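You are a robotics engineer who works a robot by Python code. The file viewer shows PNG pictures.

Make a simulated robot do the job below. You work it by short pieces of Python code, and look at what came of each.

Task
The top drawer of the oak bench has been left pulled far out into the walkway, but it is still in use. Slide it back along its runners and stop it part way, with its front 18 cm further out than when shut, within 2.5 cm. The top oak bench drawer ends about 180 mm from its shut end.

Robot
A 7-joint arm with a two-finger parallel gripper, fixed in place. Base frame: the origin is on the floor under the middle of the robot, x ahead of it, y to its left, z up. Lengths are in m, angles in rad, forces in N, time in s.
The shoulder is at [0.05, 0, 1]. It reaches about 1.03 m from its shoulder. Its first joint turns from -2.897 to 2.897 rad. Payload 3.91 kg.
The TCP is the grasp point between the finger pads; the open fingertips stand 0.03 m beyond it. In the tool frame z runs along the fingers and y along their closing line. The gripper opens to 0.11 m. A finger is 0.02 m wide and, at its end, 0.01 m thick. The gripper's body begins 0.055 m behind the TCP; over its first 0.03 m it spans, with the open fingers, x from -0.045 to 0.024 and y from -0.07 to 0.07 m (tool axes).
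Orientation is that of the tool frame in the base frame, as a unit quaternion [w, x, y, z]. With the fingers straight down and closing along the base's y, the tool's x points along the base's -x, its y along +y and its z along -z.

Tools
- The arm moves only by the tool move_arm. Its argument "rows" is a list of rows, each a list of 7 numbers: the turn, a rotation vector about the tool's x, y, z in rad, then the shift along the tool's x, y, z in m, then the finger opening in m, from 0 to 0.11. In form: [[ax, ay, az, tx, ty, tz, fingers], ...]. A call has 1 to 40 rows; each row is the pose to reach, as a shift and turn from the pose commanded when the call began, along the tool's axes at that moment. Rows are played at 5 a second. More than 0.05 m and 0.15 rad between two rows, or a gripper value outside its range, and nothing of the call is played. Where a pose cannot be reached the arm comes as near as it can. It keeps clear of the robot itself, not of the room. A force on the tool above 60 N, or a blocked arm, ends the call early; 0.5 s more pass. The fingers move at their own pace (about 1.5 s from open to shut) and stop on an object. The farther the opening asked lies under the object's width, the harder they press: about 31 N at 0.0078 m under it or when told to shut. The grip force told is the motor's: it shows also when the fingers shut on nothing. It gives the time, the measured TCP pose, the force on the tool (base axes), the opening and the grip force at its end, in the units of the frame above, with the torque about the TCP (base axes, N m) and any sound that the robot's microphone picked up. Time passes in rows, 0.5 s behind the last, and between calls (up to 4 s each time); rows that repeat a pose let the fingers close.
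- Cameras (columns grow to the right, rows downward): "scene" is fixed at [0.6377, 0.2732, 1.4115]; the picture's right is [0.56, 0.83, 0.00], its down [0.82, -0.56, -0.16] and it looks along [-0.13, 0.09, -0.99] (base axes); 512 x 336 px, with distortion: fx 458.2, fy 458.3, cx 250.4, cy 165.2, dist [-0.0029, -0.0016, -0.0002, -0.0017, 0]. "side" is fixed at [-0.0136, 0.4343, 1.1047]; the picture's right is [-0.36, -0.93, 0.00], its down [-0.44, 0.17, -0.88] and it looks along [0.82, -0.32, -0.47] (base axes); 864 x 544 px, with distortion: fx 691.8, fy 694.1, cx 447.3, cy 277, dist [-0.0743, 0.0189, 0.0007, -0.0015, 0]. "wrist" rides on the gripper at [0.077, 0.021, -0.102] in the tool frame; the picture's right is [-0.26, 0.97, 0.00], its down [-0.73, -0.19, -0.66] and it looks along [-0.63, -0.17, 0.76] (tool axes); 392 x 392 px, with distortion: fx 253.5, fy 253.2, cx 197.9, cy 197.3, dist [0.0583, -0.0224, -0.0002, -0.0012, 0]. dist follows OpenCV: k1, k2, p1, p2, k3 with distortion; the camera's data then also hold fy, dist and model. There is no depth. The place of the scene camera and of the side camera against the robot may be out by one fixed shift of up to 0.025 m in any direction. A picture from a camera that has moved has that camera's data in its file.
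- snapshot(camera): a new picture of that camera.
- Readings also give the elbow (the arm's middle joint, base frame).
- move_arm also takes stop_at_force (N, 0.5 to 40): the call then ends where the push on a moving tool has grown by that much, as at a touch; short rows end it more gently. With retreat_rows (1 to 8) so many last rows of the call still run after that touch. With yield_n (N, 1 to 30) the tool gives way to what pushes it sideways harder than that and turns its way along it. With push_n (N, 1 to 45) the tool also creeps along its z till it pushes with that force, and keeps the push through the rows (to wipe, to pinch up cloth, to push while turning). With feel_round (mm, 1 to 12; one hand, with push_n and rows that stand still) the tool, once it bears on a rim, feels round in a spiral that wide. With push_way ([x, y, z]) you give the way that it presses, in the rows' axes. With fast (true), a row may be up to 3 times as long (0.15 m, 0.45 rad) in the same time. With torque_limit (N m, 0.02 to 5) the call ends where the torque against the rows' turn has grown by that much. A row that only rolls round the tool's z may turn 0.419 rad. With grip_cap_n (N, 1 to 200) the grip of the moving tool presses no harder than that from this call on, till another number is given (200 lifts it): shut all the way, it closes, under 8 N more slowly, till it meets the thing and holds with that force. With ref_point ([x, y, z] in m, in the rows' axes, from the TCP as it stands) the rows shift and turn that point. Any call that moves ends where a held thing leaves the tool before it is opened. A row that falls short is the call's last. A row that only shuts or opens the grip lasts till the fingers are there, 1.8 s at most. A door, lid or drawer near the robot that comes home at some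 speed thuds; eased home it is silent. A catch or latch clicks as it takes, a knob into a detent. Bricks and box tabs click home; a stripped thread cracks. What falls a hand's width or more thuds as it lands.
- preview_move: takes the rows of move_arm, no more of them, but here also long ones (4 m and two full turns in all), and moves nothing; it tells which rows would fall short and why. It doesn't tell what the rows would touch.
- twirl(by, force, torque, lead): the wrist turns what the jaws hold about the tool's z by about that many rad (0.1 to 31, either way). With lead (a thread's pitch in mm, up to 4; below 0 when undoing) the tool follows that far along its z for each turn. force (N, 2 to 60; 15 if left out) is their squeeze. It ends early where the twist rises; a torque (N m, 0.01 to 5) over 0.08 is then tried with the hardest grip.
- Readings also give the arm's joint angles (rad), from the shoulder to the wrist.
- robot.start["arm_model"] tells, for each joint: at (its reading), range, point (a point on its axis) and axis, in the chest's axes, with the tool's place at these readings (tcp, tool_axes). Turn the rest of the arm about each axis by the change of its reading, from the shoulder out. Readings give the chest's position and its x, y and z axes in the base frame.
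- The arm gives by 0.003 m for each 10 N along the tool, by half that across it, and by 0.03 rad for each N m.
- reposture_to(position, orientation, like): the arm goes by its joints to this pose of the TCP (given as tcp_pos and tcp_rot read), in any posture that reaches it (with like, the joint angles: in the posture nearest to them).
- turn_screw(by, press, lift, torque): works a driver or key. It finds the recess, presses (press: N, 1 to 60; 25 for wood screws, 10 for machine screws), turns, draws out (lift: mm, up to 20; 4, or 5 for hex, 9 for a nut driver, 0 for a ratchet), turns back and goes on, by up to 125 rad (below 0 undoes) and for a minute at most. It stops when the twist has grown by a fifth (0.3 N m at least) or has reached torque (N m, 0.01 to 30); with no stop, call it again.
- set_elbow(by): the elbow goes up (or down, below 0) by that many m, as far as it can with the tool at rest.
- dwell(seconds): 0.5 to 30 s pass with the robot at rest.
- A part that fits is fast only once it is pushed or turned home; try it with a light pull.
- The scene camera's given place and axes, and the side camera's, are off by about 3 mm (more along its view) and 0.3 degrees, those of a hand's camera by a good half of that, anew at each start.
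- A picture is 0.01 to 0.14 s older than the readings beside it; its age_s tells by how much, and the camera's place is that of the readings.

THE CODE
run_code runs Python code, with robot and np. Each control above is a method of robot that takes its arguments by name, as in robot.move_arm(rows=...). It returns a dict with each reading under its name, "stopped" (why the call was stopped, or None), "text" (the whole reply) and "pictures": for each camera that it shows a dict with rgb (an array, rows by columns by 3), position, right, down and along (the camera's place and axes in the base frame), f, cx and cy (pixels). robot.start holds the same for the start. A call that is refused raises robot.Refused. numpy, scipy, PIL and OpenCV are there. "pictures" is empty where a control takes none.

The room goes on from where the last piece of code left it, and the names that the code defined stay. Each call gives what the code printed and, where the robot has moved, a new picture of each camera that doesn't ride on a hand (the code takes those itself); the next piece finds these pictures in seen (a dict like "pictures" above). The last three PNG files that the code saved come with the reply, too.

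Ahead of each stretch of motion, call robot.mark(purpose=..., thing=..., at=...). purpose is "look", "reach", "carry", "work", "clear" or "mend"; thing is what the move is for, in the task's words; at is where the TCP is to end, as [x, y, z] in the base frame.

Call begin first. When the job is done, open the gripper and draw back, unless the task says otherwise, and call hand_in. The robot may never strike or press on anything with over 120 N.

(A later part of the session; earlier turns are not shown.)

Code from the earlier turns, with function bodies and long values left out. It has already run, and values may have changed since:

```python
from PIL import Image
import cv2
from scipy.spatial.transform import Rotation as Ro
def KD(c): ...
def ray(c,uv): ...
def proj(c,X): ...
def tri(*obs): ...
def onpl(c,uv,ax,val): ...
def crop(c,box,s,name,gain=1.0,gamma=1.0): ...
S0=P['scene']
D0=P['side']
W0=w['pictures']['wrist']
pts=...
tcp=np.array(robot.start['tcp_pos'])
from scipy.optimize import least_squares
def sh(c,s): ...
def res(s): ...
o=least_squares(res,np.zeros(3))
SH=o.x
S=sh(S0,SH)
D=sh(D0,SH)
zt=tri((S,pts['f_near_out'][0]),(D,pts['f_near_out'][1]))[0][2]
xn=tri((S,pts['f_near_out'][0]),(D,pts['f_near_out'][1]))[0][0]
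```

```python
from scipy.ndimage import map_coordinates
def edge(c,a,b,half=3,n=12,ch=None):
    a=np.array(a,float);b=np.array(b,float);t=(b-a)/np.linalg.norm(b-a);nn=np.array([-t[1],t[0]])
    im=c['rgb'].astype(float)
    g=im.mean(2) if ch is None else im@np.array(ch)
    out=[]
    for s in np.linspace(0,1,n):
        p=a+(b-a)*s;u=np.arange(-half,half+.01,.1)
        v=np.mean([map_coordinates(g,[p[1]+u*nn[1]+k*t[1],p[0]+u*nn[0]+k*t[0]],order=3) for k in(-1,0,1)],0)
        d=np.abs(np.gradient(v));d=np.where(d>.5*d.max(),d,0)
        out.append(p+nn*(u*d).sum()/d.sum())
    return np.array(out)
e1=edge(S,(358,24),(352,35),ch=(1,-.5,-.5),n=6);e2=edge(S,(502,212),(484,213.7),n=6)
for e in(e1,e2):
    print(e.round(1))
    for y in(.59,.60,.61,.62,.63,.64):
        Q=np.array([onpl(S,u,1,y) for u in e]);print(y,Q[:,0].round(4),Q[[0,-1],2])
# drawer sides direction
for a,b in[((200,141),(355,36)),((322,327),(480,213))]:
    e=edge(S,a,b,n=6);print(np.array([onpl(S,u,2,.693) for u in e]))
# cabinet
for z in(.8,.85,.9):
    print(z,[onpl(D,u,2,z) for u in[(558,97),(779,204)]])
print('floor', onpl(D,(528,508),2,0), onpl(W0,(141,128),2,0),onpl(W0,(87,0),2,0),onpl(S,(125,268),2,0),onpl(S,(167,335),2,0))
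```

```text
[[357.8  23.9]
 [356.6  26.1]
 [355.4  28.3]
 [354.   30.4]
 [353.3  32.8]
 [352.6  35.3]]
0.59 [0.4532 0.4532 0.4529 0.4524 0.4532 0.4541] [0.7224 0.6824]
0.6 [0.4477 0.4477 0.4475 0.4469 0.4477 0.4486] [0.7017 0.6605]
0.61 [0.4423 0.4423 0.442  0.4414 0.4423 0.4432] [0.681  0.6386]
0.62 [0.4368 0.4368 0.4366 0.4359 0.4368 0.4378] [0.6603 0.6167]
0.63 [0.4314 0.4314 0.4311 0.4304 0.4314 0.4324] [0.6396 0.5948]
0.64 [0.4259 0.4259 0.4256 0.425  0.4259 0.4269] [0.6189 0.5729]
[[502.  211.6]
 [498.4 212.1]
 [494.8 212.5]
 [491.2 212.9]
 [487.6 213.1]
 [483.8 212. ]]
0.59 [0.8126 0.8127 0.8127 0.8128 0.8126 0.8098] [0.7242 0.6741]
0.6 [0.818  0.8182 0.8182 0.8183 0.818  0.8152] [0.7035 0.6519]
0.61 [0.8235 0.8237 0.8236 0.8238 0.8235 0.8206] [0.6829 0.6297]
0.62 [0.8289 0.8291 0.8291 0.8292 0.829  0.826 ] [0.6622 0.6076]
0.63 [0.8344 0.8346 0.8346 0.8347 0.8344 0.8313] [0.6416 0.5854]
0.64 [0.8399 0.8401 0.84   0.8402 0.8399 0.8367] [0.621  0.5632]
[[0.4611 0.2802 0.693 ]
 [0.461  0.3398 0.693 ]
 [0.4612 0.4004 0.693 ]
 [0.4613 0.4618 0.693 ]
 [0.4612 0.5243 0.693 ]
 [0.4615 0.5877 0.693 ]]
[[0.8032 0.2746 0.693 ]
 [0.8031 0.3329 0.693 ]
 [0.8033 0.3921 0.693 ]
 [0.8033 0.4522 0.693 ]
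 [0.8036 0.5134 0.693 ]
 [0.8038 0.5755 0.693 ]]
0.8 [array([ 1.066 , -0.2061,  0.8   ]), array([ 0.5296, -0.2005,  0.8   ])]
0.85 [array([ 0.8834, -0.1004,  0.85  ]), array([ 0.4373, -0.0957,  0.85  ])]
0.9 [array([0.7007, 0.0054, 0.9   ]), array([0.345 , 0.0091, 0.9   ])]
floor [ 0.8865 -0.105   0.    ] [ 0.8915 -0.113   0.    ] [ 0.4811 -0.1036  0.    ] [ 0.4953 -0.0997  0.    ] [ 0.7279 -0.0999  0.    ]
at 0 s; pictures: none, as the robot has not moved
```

```python
from scipy.spatial.transform import Slerp
def Rq(q): return Ro.from_quat([q[1],q[2],q[3],q[0]])
cmd_p=np.array([0.5792,0.2091,0.86]);cmd_R=Ro.from_matrix(np.diag([-1.,1,-1]))
def mkrows(poses):
    return [[*map(float,(cmd_R.inv()*R).as_rotvec()),*map(float,cmd_R.inv().apply(np.array(p)-cmd_p)),float(g)] for p,R,g in poses]
def go(poses,**kw):
    global cmd_p,cmd_R
    r=robot.move_arm(rows=mkrows(poses),**kw)
    cmd_p=np.array(poses[-1][0]);cmd_R=poses[-1][1]
    print(r['text']);return r
t=np.radians(35)
zt_=np.array([0,np.sin(t),-np.cos(t)]);yt_=np.array([0,np.cos(t),np.sin(t)])
RG=Ro.from_matrix(np.array([[-1,0,0],yt_,zt_]).T)
bar=np.array([.632,.195,.640])
grasp=bar-.015*zt_;pre=grasp-.055*zt_
sm=lambda s:s*s*(3-2*s)
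sl=Slerp([0,1],Ro.concatenate([cmd_R,RG]))
c1=pre-.06*zt_
N=11;app=[]
for i in range(1,N+1):
    s=sm(i/N);p=(1-s)**2*cmd_p+2*s*(1-s)*c1+s*s*pre
    app.append((p,sl(s),.11+(.036-.11)*min(1,i/7)))
for p,R,g in app: print(p.round(3),round(g,3),'outer tip',(p+R.apply([0,g/2+.01,.03])).round(3),'body',(p+R.apply([0,.07,-.055])).round(3))
print(robot.preview_move(rows=mkrows(app+[(grasp,RG,.036),(grasp+[0,.197,0],RG,.036),(pre+[0,.197,0],RG,.036)]))['text'])
```

```text
[0.582 0.205 0.855] 0.099 outer tip [0.582 0.265 0.826] body [0.582 0.274 0.911]
[0.588 0.195 0.841] 0.089 outer tip [0.588 0.251 0.814] body [0.588 0.262 0.899]
[0.597 0.181 0.821] 0.078 outer tip [0.597 0.233 0.796] body [0.597 0.244 0.883]
[0.606 0.167 0.798] 0.068 outer tip [0.606 0.216 0.776] body [0.606 0.226 0.864]
[0.615 0.155 0.774] 0.057 outer tip [0.615 0.201 0.755] body [0.615 0.209 0.845]
[0.622 0.148 0.752] 0.047 outer tip [0.622 0.19  0.735] body [0.622 0.195 0.827]
[0.627 0.145 0.733] 0.036 outer tip [0.627 0.183 0.717] body [0.627 0.186 0.812]
[0.63  0.146 0.717] 0.036 outer tip [0.63  0.185 0.705] body [0.63  0.182 0.799]
[0.632 0.15  0.706] 0.036 outer tip [0.632 0.189 0.696] body [0.632 0.18  0.79 ]
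[0.632 0.153 0.7  ] 0.036 outer tip [0.632 0.193 0.691] body [0.632 0.18  0.784]
[0.632 0.155 0.697] 0.036 outer tip [0.632 0.195 0.689] body [0.632 0.181 0.783]
every row is in reach
at 0 s; pictures: scene, side
```

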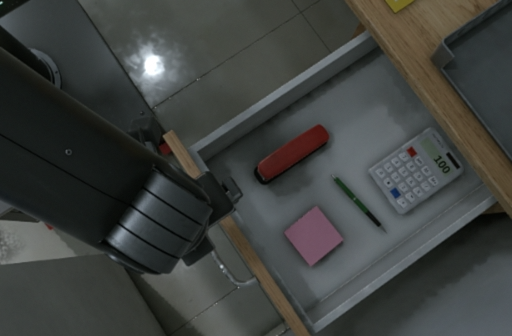

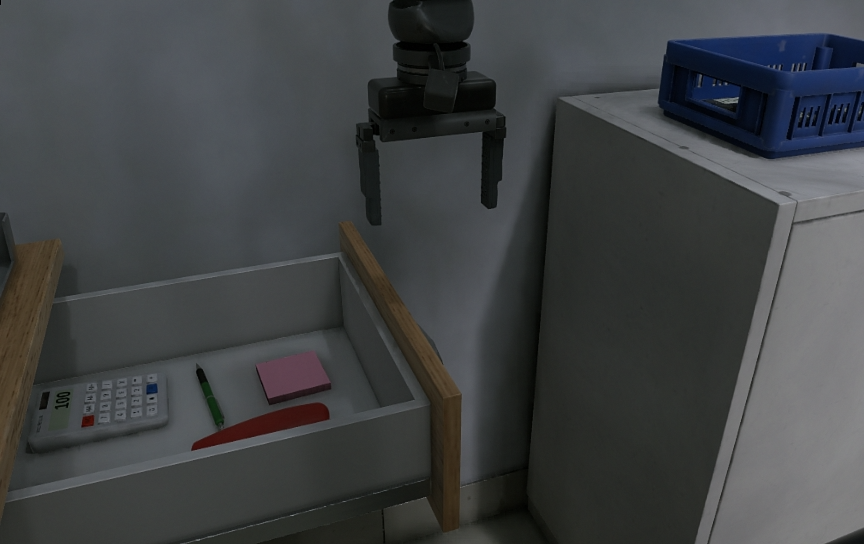

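```python
robot.mark(purpose='reach',thing='handle of the top drawer of the oak bench',at=[float(v) for v in grasp])
r=go(app)
W1=r['pictures'].get('wrist') or robot.snapshot(camera='wrist')['pictures']['wrist']
def overlay(c,Xs,name,s=3):
    a=np.clip(c['rgb']/255*1.4,0,1)**.7
    a=np.ascontiguousarray(cv2.resize((a*255).astype(np.uint8),None,fx=s,fy=s,interpolation=cv2.INTER_CUBIC))
    for u in proj(c,np.array(Xs)): cv2.circle(a,tuple(int(v) for v in (u+.5)*s),4,(255,0,0),1)
    Image.fromarray(a).save(name)
H=[bar,[.5701,.2353,.64],[.5814,.2032,.64],[.6211,.1948,.64],[.6819,.2013,.64],[.6941,.2346,.64],[.8335,.2365,.7228],[.8335,.2365,.5557],[.632,.2365,.7228],[.632,.2365,.5557]]
overlay(W1,H,'w.png')
```

```text
t: 2.5
tcp_pos: [0.6315, 0.155, 0.6973]
tcp_rot: [0.001, -0.001, 0.954, 0.299]
wrist_force: [-0.4, 0.2, -0.5]
moment: [0.04, 0.01, -0.02]
gripper_width: 0.0362
gripper_force: 0.1
joint angles: [0.328, 1.061, 0.532, 1.71, 0.321, 0.483, -0.332]
elbow: [0.4208, -0.1067, 1.1753]
joints allow a turn about the tool's z of: [3.84, -3.665]
chest position: [0.0004, 0.0007, 0.9994]
chest axes: [[1.0, 0.0, -0.0001], [0.0, 1.0, 0.0], [0.0001, 0.0, 1.0]]
at 3 s; pictures: scene, side, w.png
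```

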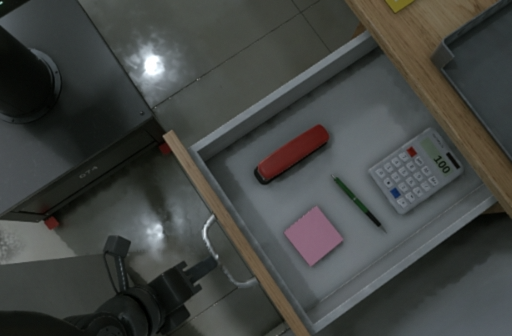

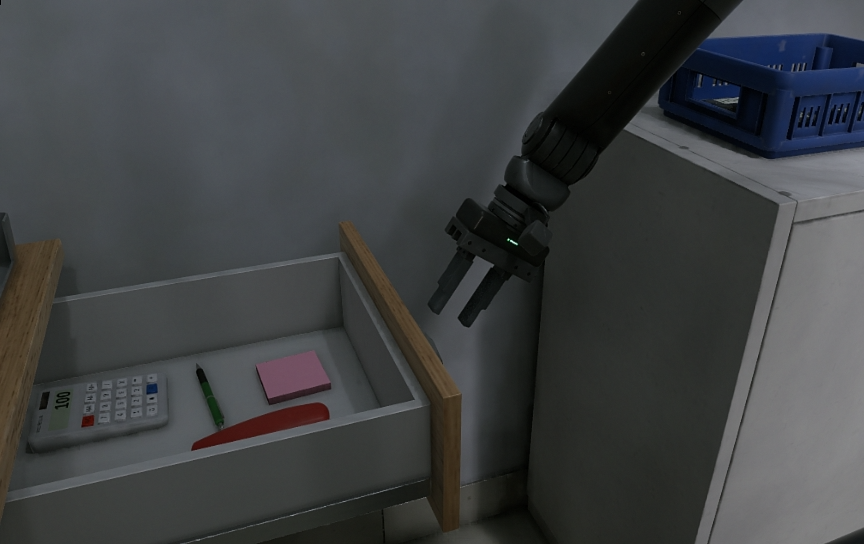

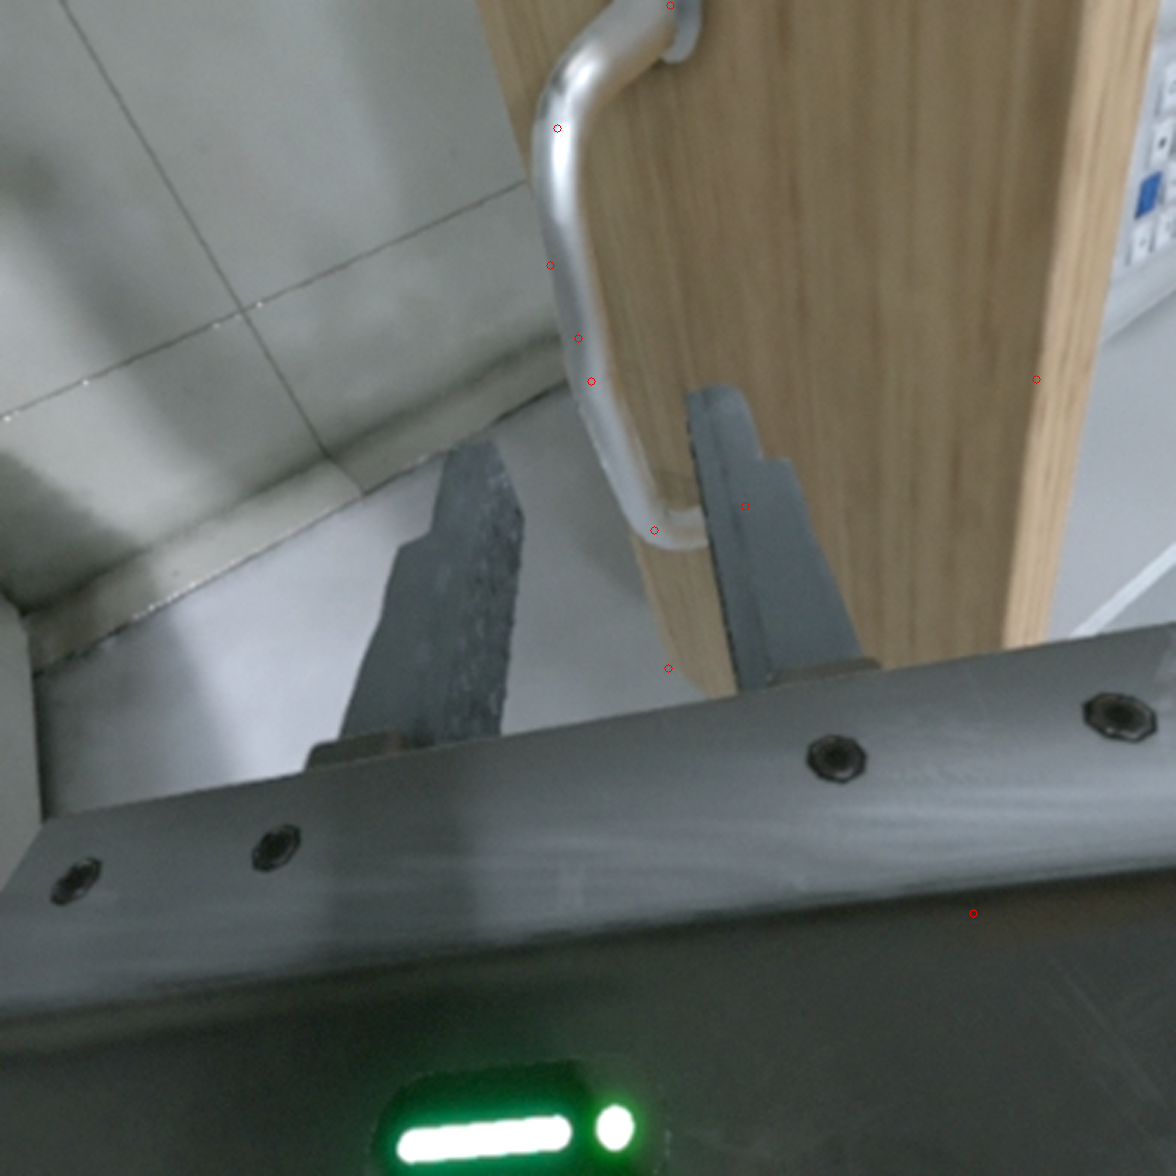

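```python
bar=bar+.0015*yt_;grasp=bar-.015*zt_
robot.mark(purpose='reach',thing='handle of the top drawer of the oak bench',at=[float(v) for v in grasp])
p0=cmd_p.copy()
ps=[(p0+(grasp-p0)*sm(i/5),RG,.036 if i<4 else .032) for i in range(1,6)]+[(grasp,RG,0.0)]
r=go(ps)
W2=r['pictures'].get('wrist') or robot.snapshot(camera='wrist')['pictures']['wrist']
overlay(W2,H,'w.png')
```

```text
t: 4.5
tcp_pos: [0.6332, 0.1849, 0.6514]
tcp_rot: [-0.001, 0.004, 0.954, 0.298]
wrist_force: [0.1, -3.5, 0.0]
moment: [-0.09, 0.18, -0.26]
gripper_width: 0.0119
gripper_force: 31.2
joint angles: [0.265, 1.157, 0.52, 1.653, 0.323, 0.428, -0.323]
elbow: [0.4362, -0.0866, 1.1392]
joints allow a turn about the tool's z of: [3.84, -3.665]
chest position: [0.0004, 0.0007, 0.9994]
chest axes: [[1.0, 0.0, -0.0001], [0.0, 1.0, 0.0], [0.0001, 0.0, 1.0]]
at 5 s; pictures: scene, side, w.png
```

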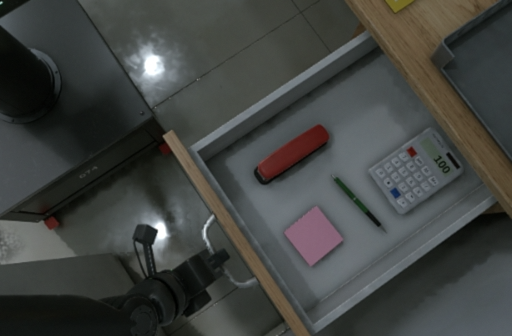

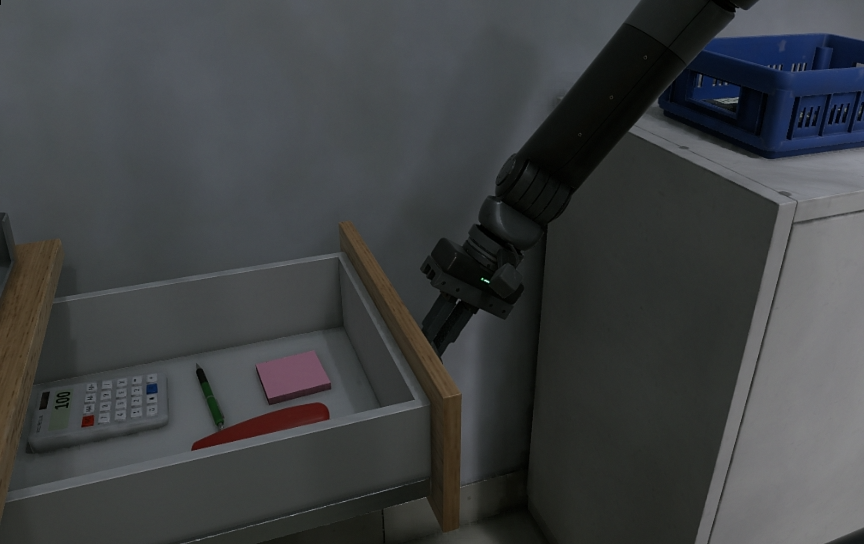

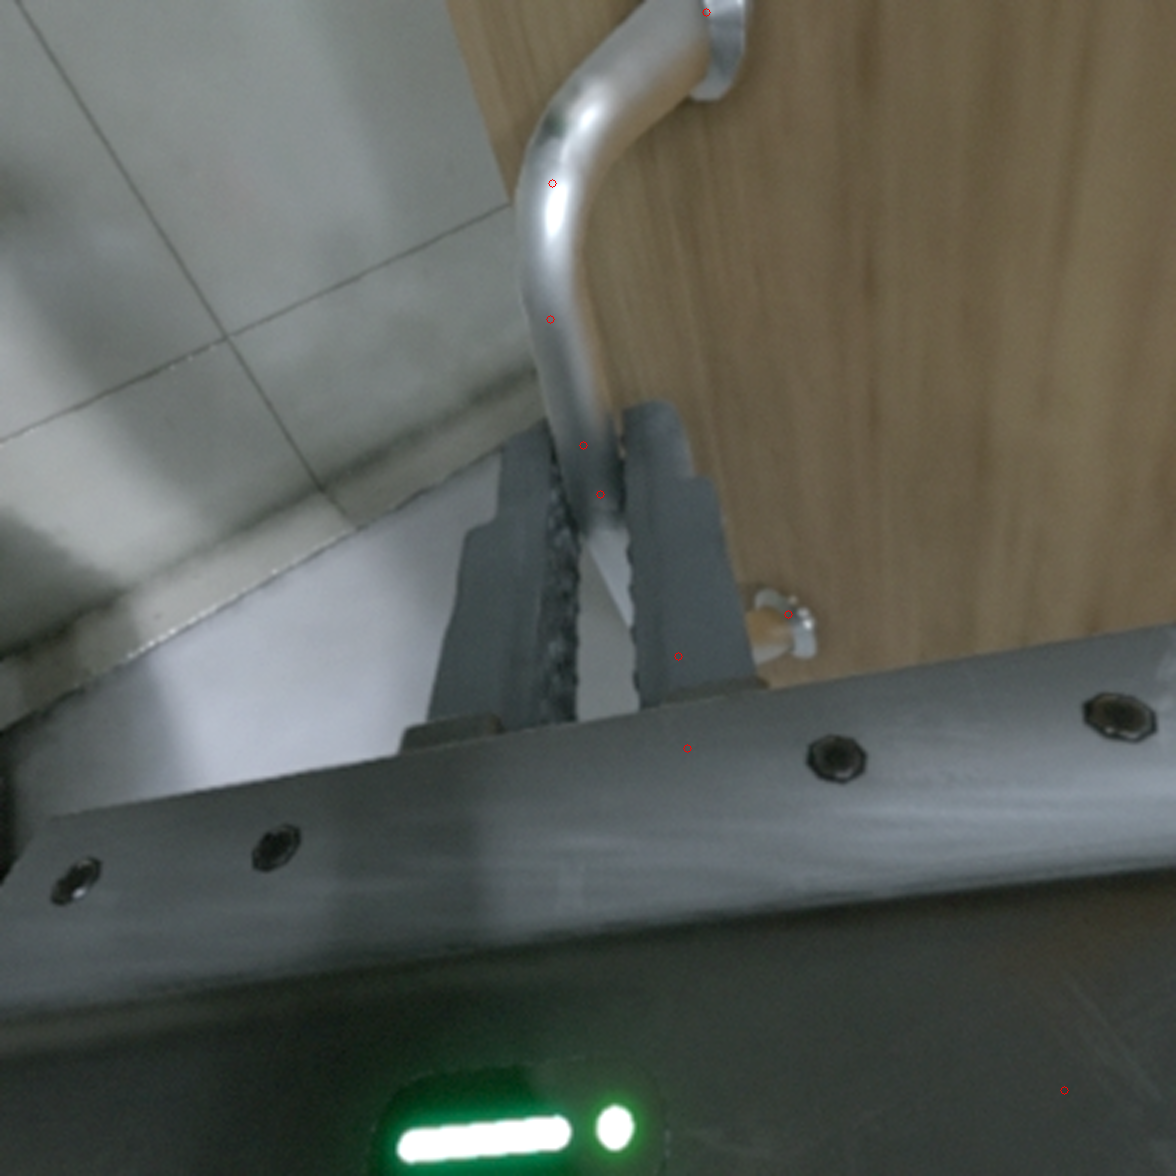

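```python
end=grasp+np.array([.0005,.198,0])
robot.mark(purpose='work',thing='top drawer of the oak bench',at=[float(v) for v in end])
p0=cmd_p.copy()
r=go([(p0+(end-p0)*i/20,RG,0.0) for i in range(1,21)],stop_at_force=35)
print(r['stopped'])
W3=r['pictures'].get('wrist') or robot.snapshot(camera='wrist')['pictures']['wrist']
overlay(W3,np.array(H)+[0,.197,0],'w.png')
```

```text
t: 12.9
tcp_pos: [0.633, 0.381, 0.6516]
tcp_rot: [-0.002, 0.008, 0.955, 0.297]
wrist_force: [-0.9, -9.3, -0.7]
moment: [-0.1, 0.31, -0.32]
gripper_width: 0.0118
gripper_force: 31.2
joint angles: [-0.117, 1.204, 0.471, 1.456, 0.387, 0.379, -0.075]
elbow: [0.4515, 0.0649, 1.1162]
joints allow a turn about the tool's z of: [3.665, -4.014]
chest position: [0.0004, 0.0007, 0.9994]
chest axes: [[1.0, 0.0, -0.0002], [0.0, 1.0, 0.0], [0.0002, 0.0, 1.0]]
None
at 13 s; pictures: scene, side, w.png
```

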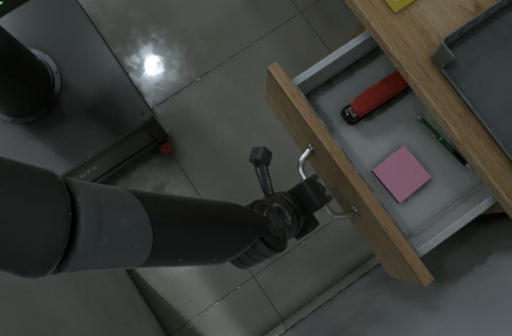

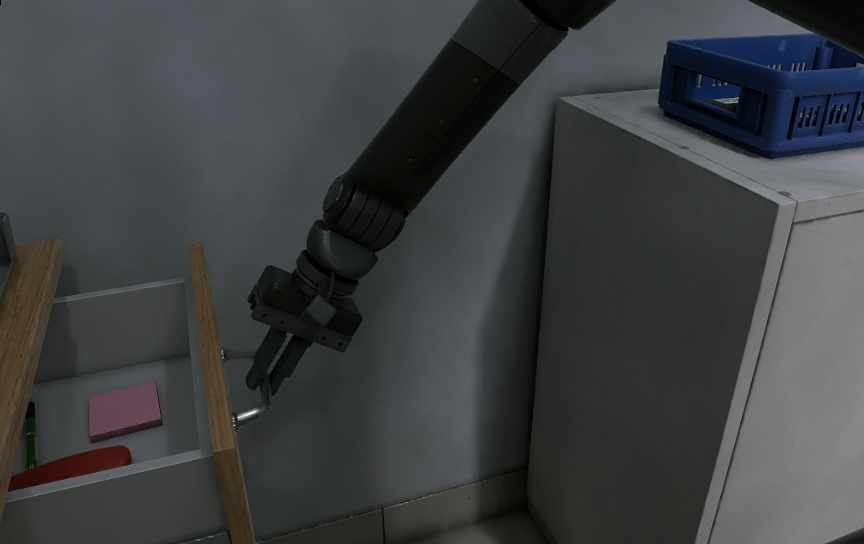

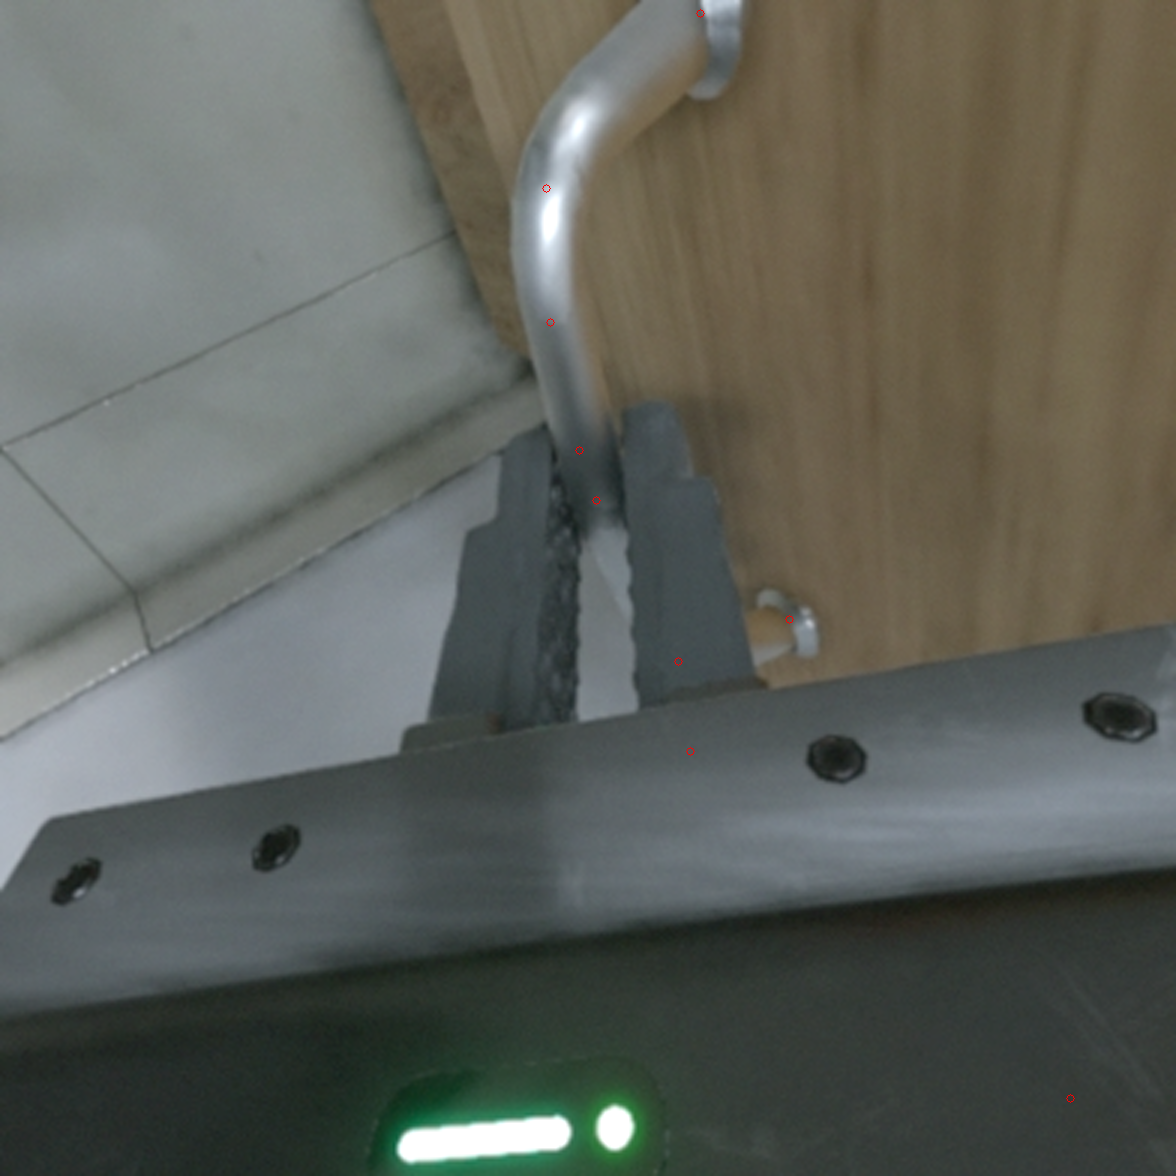

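```python
S3=sh(seen['scene'],SH);D3=sh(seen['side'],SH)
print([onpl(W3,(np.array(u)/3-.5),2,0) for u in[(371,0),(455,232),(497,337),(528,358)]])
print('wall foot',[onpl(W3,(np.array(u)/3-.5),2,0) for u in[(135,593),(528,378)]],[onpl(W2,(np.array(u)/3-.5),2,0) for u in[(320,490)]])
print('tile',onpl(W3,(np.array((2,446))/3-.5),2,0),onpl(W2,(np.array((228,337))/3-.5),2,0),onpl(S3,(255,277),2,0))
crop(S3,(250,10,512,300),4,'a.png',1.5,.7)
crop(D3,(0,220,300,544),4,'b.png',1.5,.7)
crop(W3,(100,0,220,150),8,'c.png',1.5,.7)
```

```text
[array([0.5568, 0.6308, 0.    ]), array([0.7319, 0.6272, 0.    ]), array([0.8378, 0.6292, 0.    ]), array([0.8736, 0.6542, 0.    ])]
wall foot [array([0.8907, 0.2051, 0.    ]), array([0.8933, 0.6462, 0.    ])] [array([0.8932, 0.2005, 0.    ])]
tile [0.7324 0.2067 0.    ] [0.7328 0.203  0.    ] [0.7368 0.2064 0.    ]
at 13 s; pictures: a.png, b.png, c.png
```

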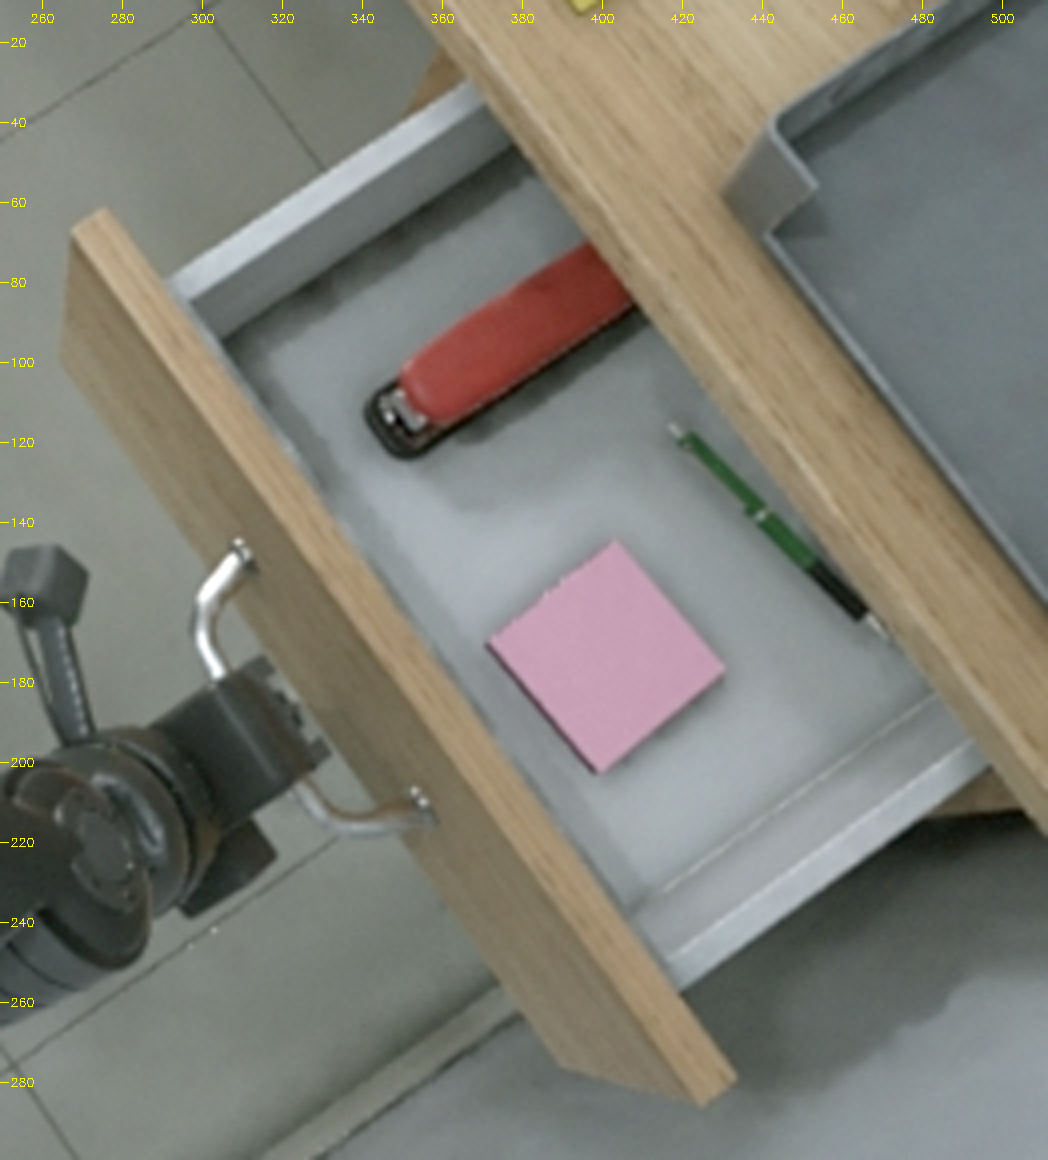

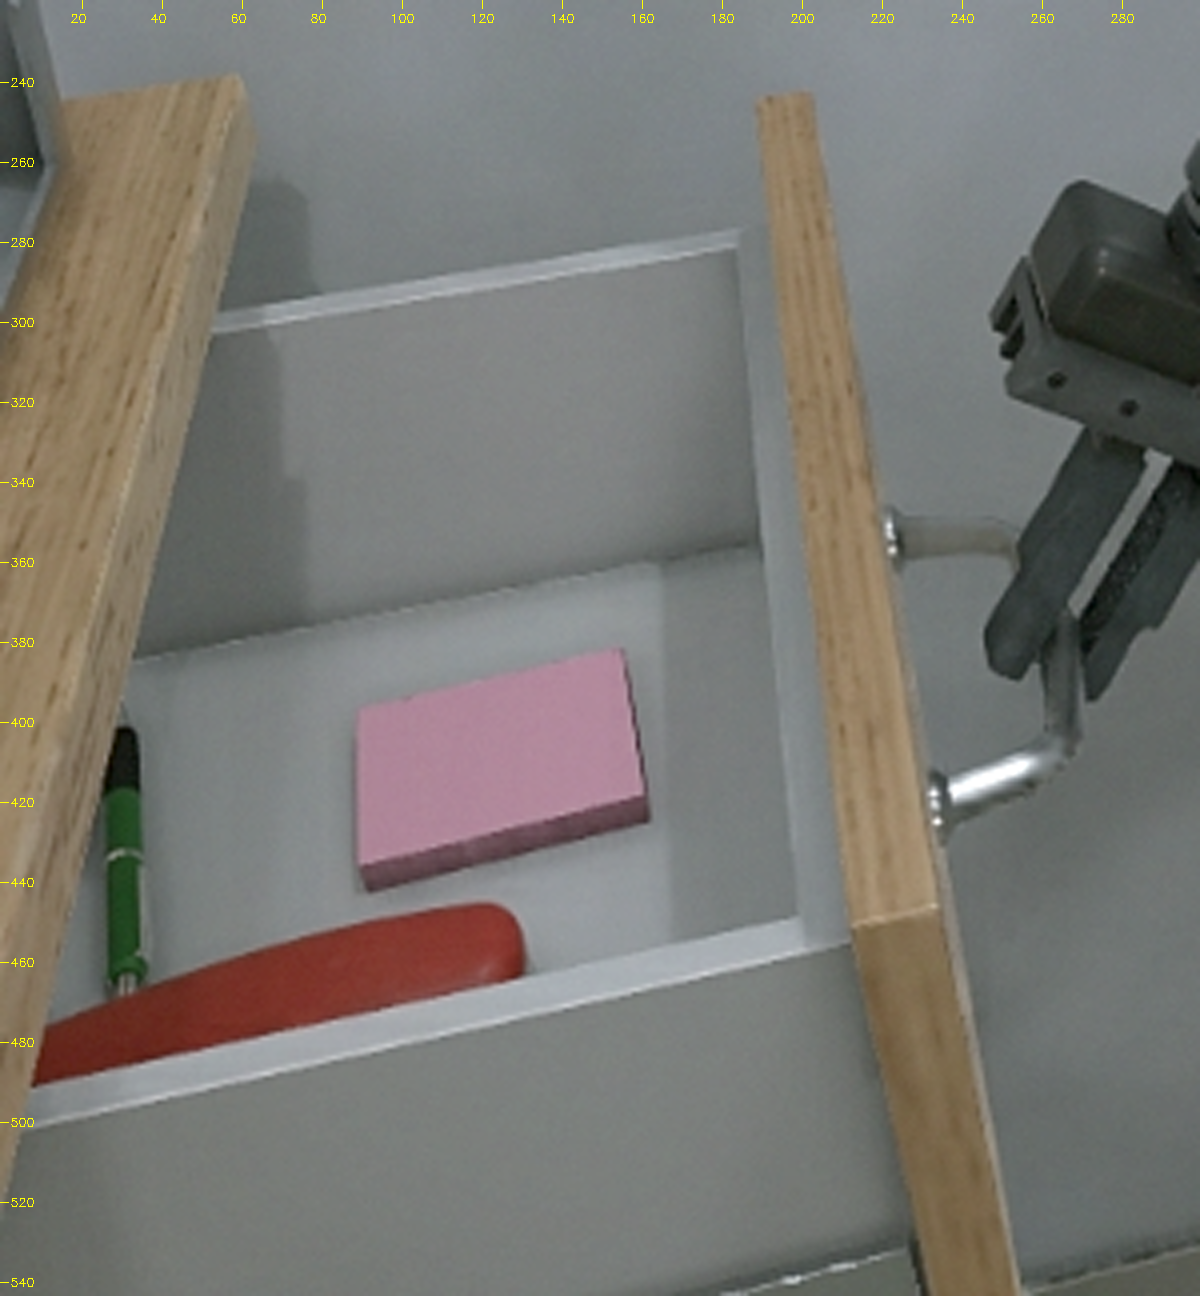

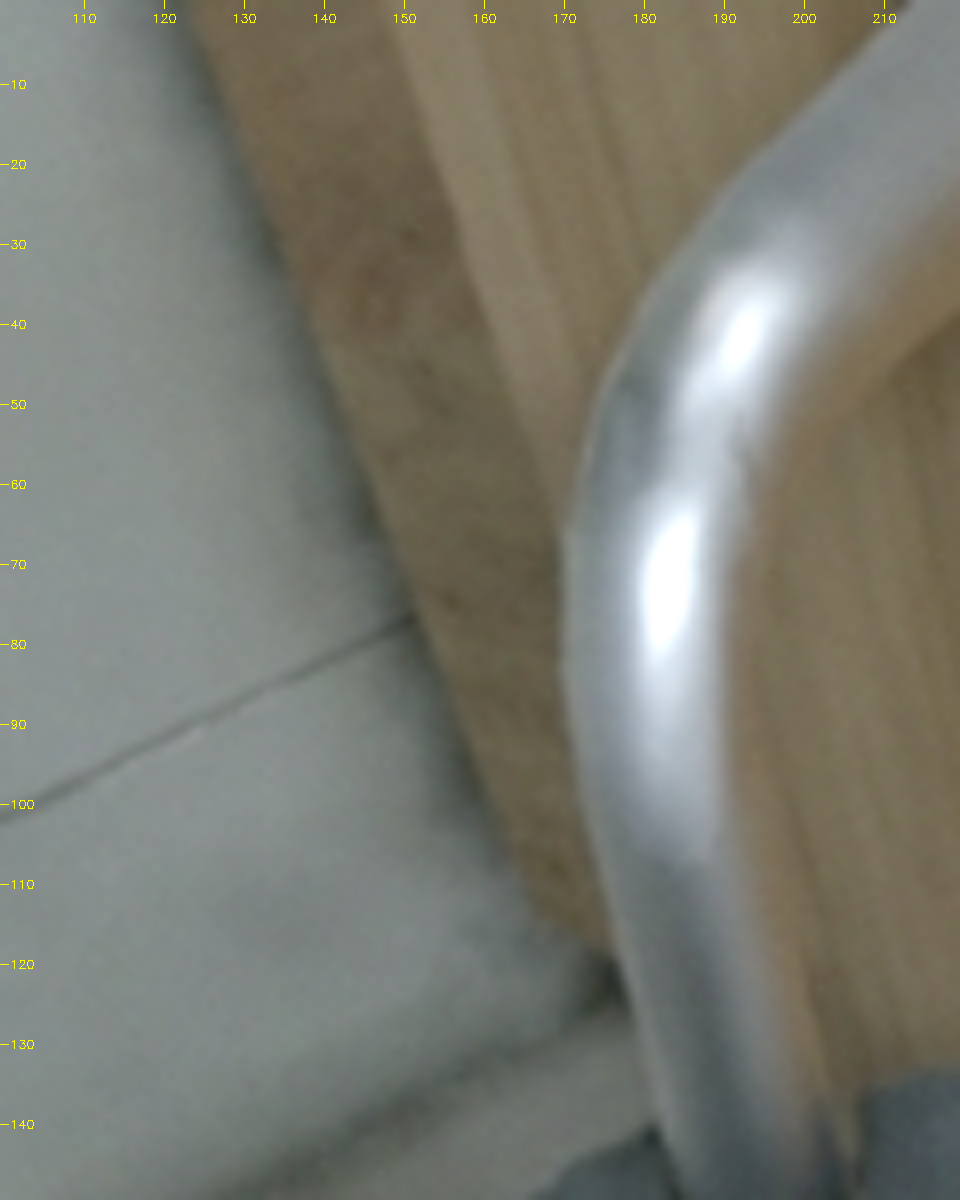

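```python
a=tri((S3,(275.5,61)),(D3,(212.5,450.5)));b=tri((S3,(434,279.3)),(D3,(188.5,244)))
print(a,b,tri((S3,(267.3,67)),(D3,(233.5,445.5))))
gap=.631-(a[0][1]+b[0][1])/2;print('gap',gap)
if abs(gap-.18)<.008:
    p0=cmd_p.copy();out=p0-.11*zt_+np.array([0,0,.04]);c1=p0-.08*zt_
    robot.mark(purpose='clear',thing='top drawer of the oak bench',at=[float(v) for v in out])
    ps=[(p0-[0,.001,0],RG,.034)]
    for i in range(1,8):
        s=sm(i/7);ps.append(((1-s)**2*(p0-[0,.001,0])+2*s*(1-s)*c1+s*s*out,RG,[.034,.034,.034,.045,.058,.07,.08][i-1]))
    r=go(ps)
    W4=r['pictures'].get('wrist') or robot.snapshot(camera='wrist')['pictures']['wrist']
    overlay(W4,np.array(H)+[0,.197,0],'w.png')
```

```text
(array([0.4305, 0.4472, 0.7232]), [0.0004, 0.0004]) (array([0.8327, 0.4469, 0.7238]), [0.0003, 0.0003]) (array([0.4312, 0.431 , 0.7227]), [0.0003, 0.0003])
gap 0.18395
t: 16.0
tcp_pos: [0.6315, 0.3249, 0.7828]
tcp_rot: [0.002, 0.0, 0.954, 0.301]
wrist_force: [-0.5, 0.7, 0.3]
moment: [-0.03, 0.01, 0.01]
gripper_width: 0.0798
gripper_force: 0.0
joint angles: [0.016, 0.929, 0.511, 1.637, 0.394, 0.494, -0.063]
elbow: [0.4066, 0.0103, 1.2256]
joints allow a turn about the tool's z of: [3.491, -4.014]
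chest position: [0.0004, 0.0008, 0.9994]
chest axes: [[1.0, 0.0, -0.0001], [0.0, 1.0, -0.0001], [0.0001, 0.0001, 1.0]]
at 16 s; pictures: scene, side, w.png
```

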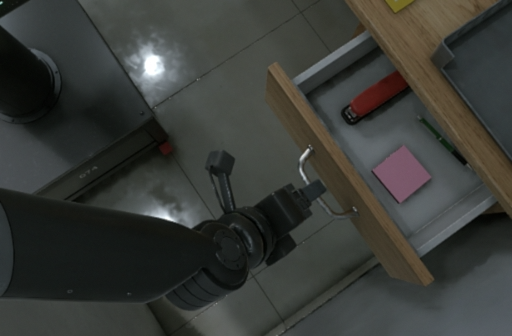

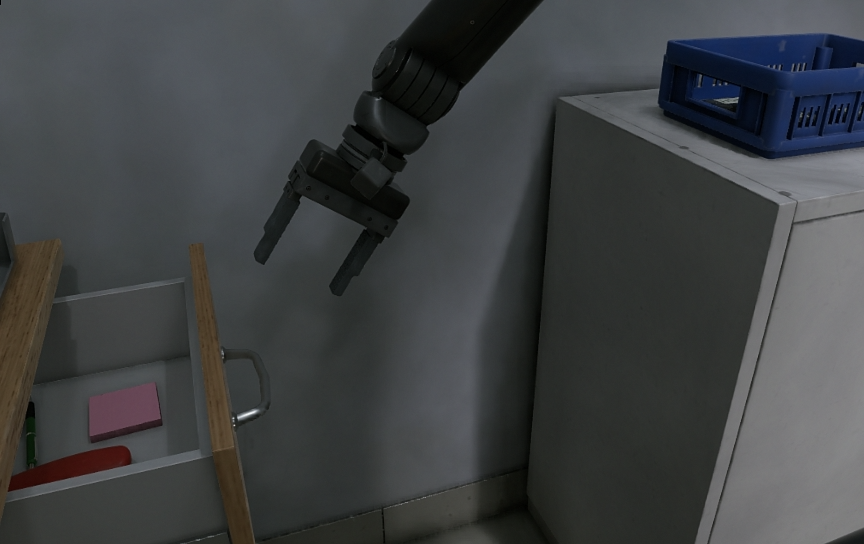

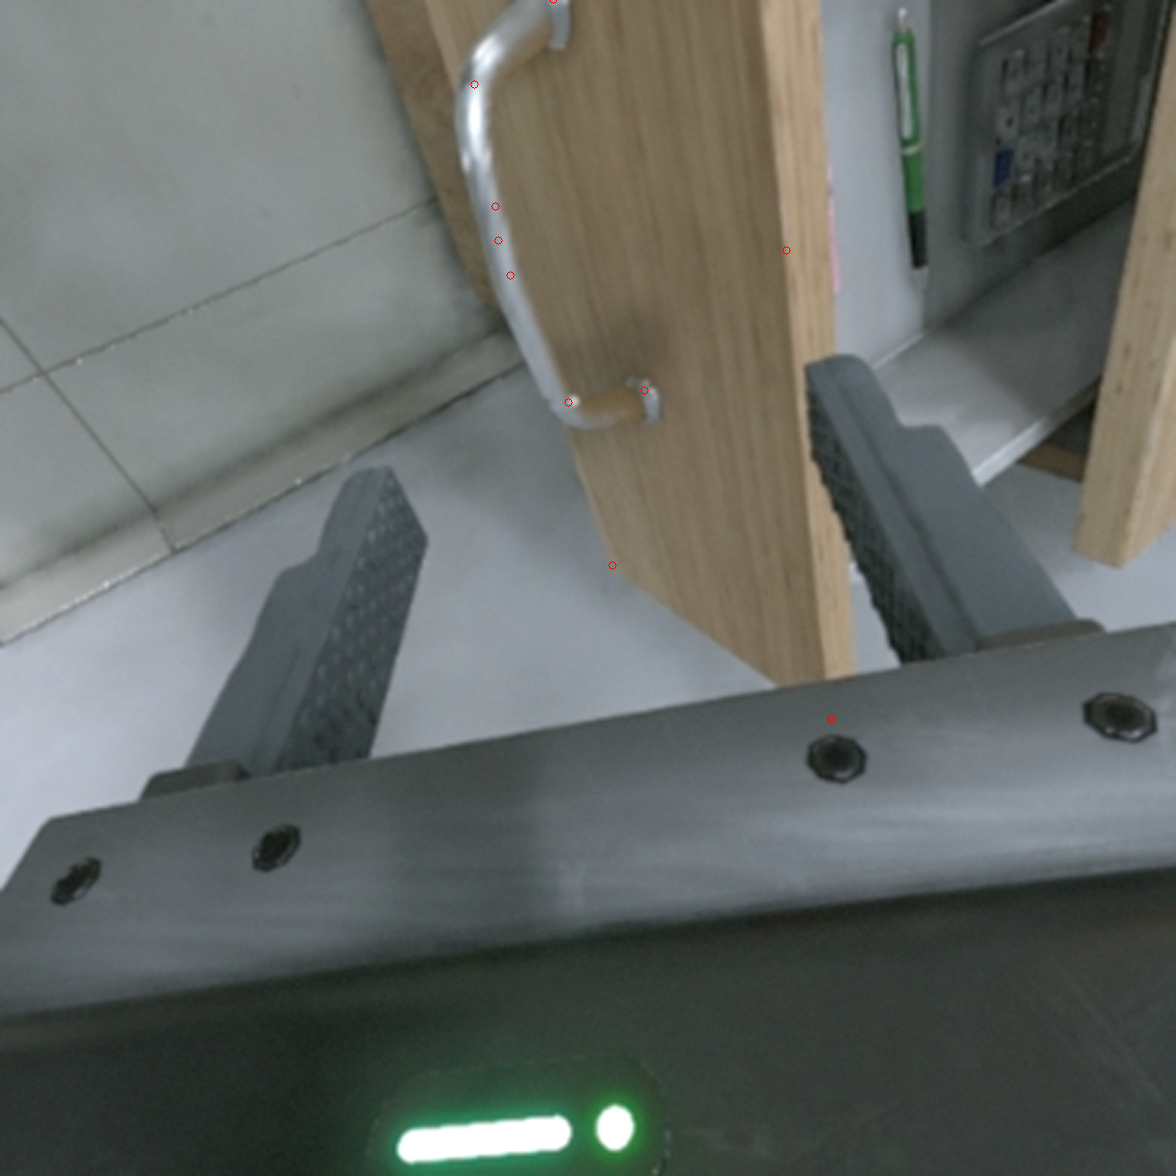

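```python
q=lambda u:np.array(u)/3-.5
print('carcass edge',[onpl(W4,q(u),0,.835) for u in[(1018,463),(1082,483)]])
print('top corners',tri((W4,q((1075,550))),(D,(63,259))),tri((W4,q((1122,568))),(D,(59,239))))
print('foot',[onpl(W4,q(u),2,0) for u in[(365,0),(437,197)]])
print('front back face',[onpl(W4,q(u),2,.723) for u in[(820,0),(836,340),(854,670)]])
for c in (D3,sh(seen['side'],SH),sh(robot.snapshot(camera='side')['pictures']['side'],SH)):
    e=edge(c,(191,260),(210,430),n=5,ch=(1,0,-1));print([onpl(c,u,2,.723)[1] for u in e])
```

```text
carcass edge [array([0.835 , 0.6334, 0.6744]), array([0.835 , 0.6334, 0.7089])]
top corners (array([0.8437, 0.5958, 0.7273]), [0.0025, 0.0025]) (array([0.8426, 0.5938, 0.752 ]), [0.0003, 0.0003])
foot [array([0.5627, 0.6281, 0.    ]), array([0.733 , 0.6271, 0.    ])]
front back face [array([0.583, 0.45 , 0.723]), array([0.6648, 0.4497, 0.723 ]), array([0.8142, 0.449 , 0.723 ])]
[np.float64(0.4475), np.float64(0.4477), np.float64(0.4478), np.float64(0.4478), np.float64(0.4481)]
[np.float64(0.4476), np.float64(0.4479), np.float64(0.448), np.float64(0.4479), np.float64(0.4483)]
[np.float64(0.4477), np.float64(0.4479), np.float64(0.4481), np.float64(0.448), np.float64(0.4484)]
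at 16 s; pictures: none, as the robot has not moved
```

Request:
hand_in()

```text
Handed in.
```

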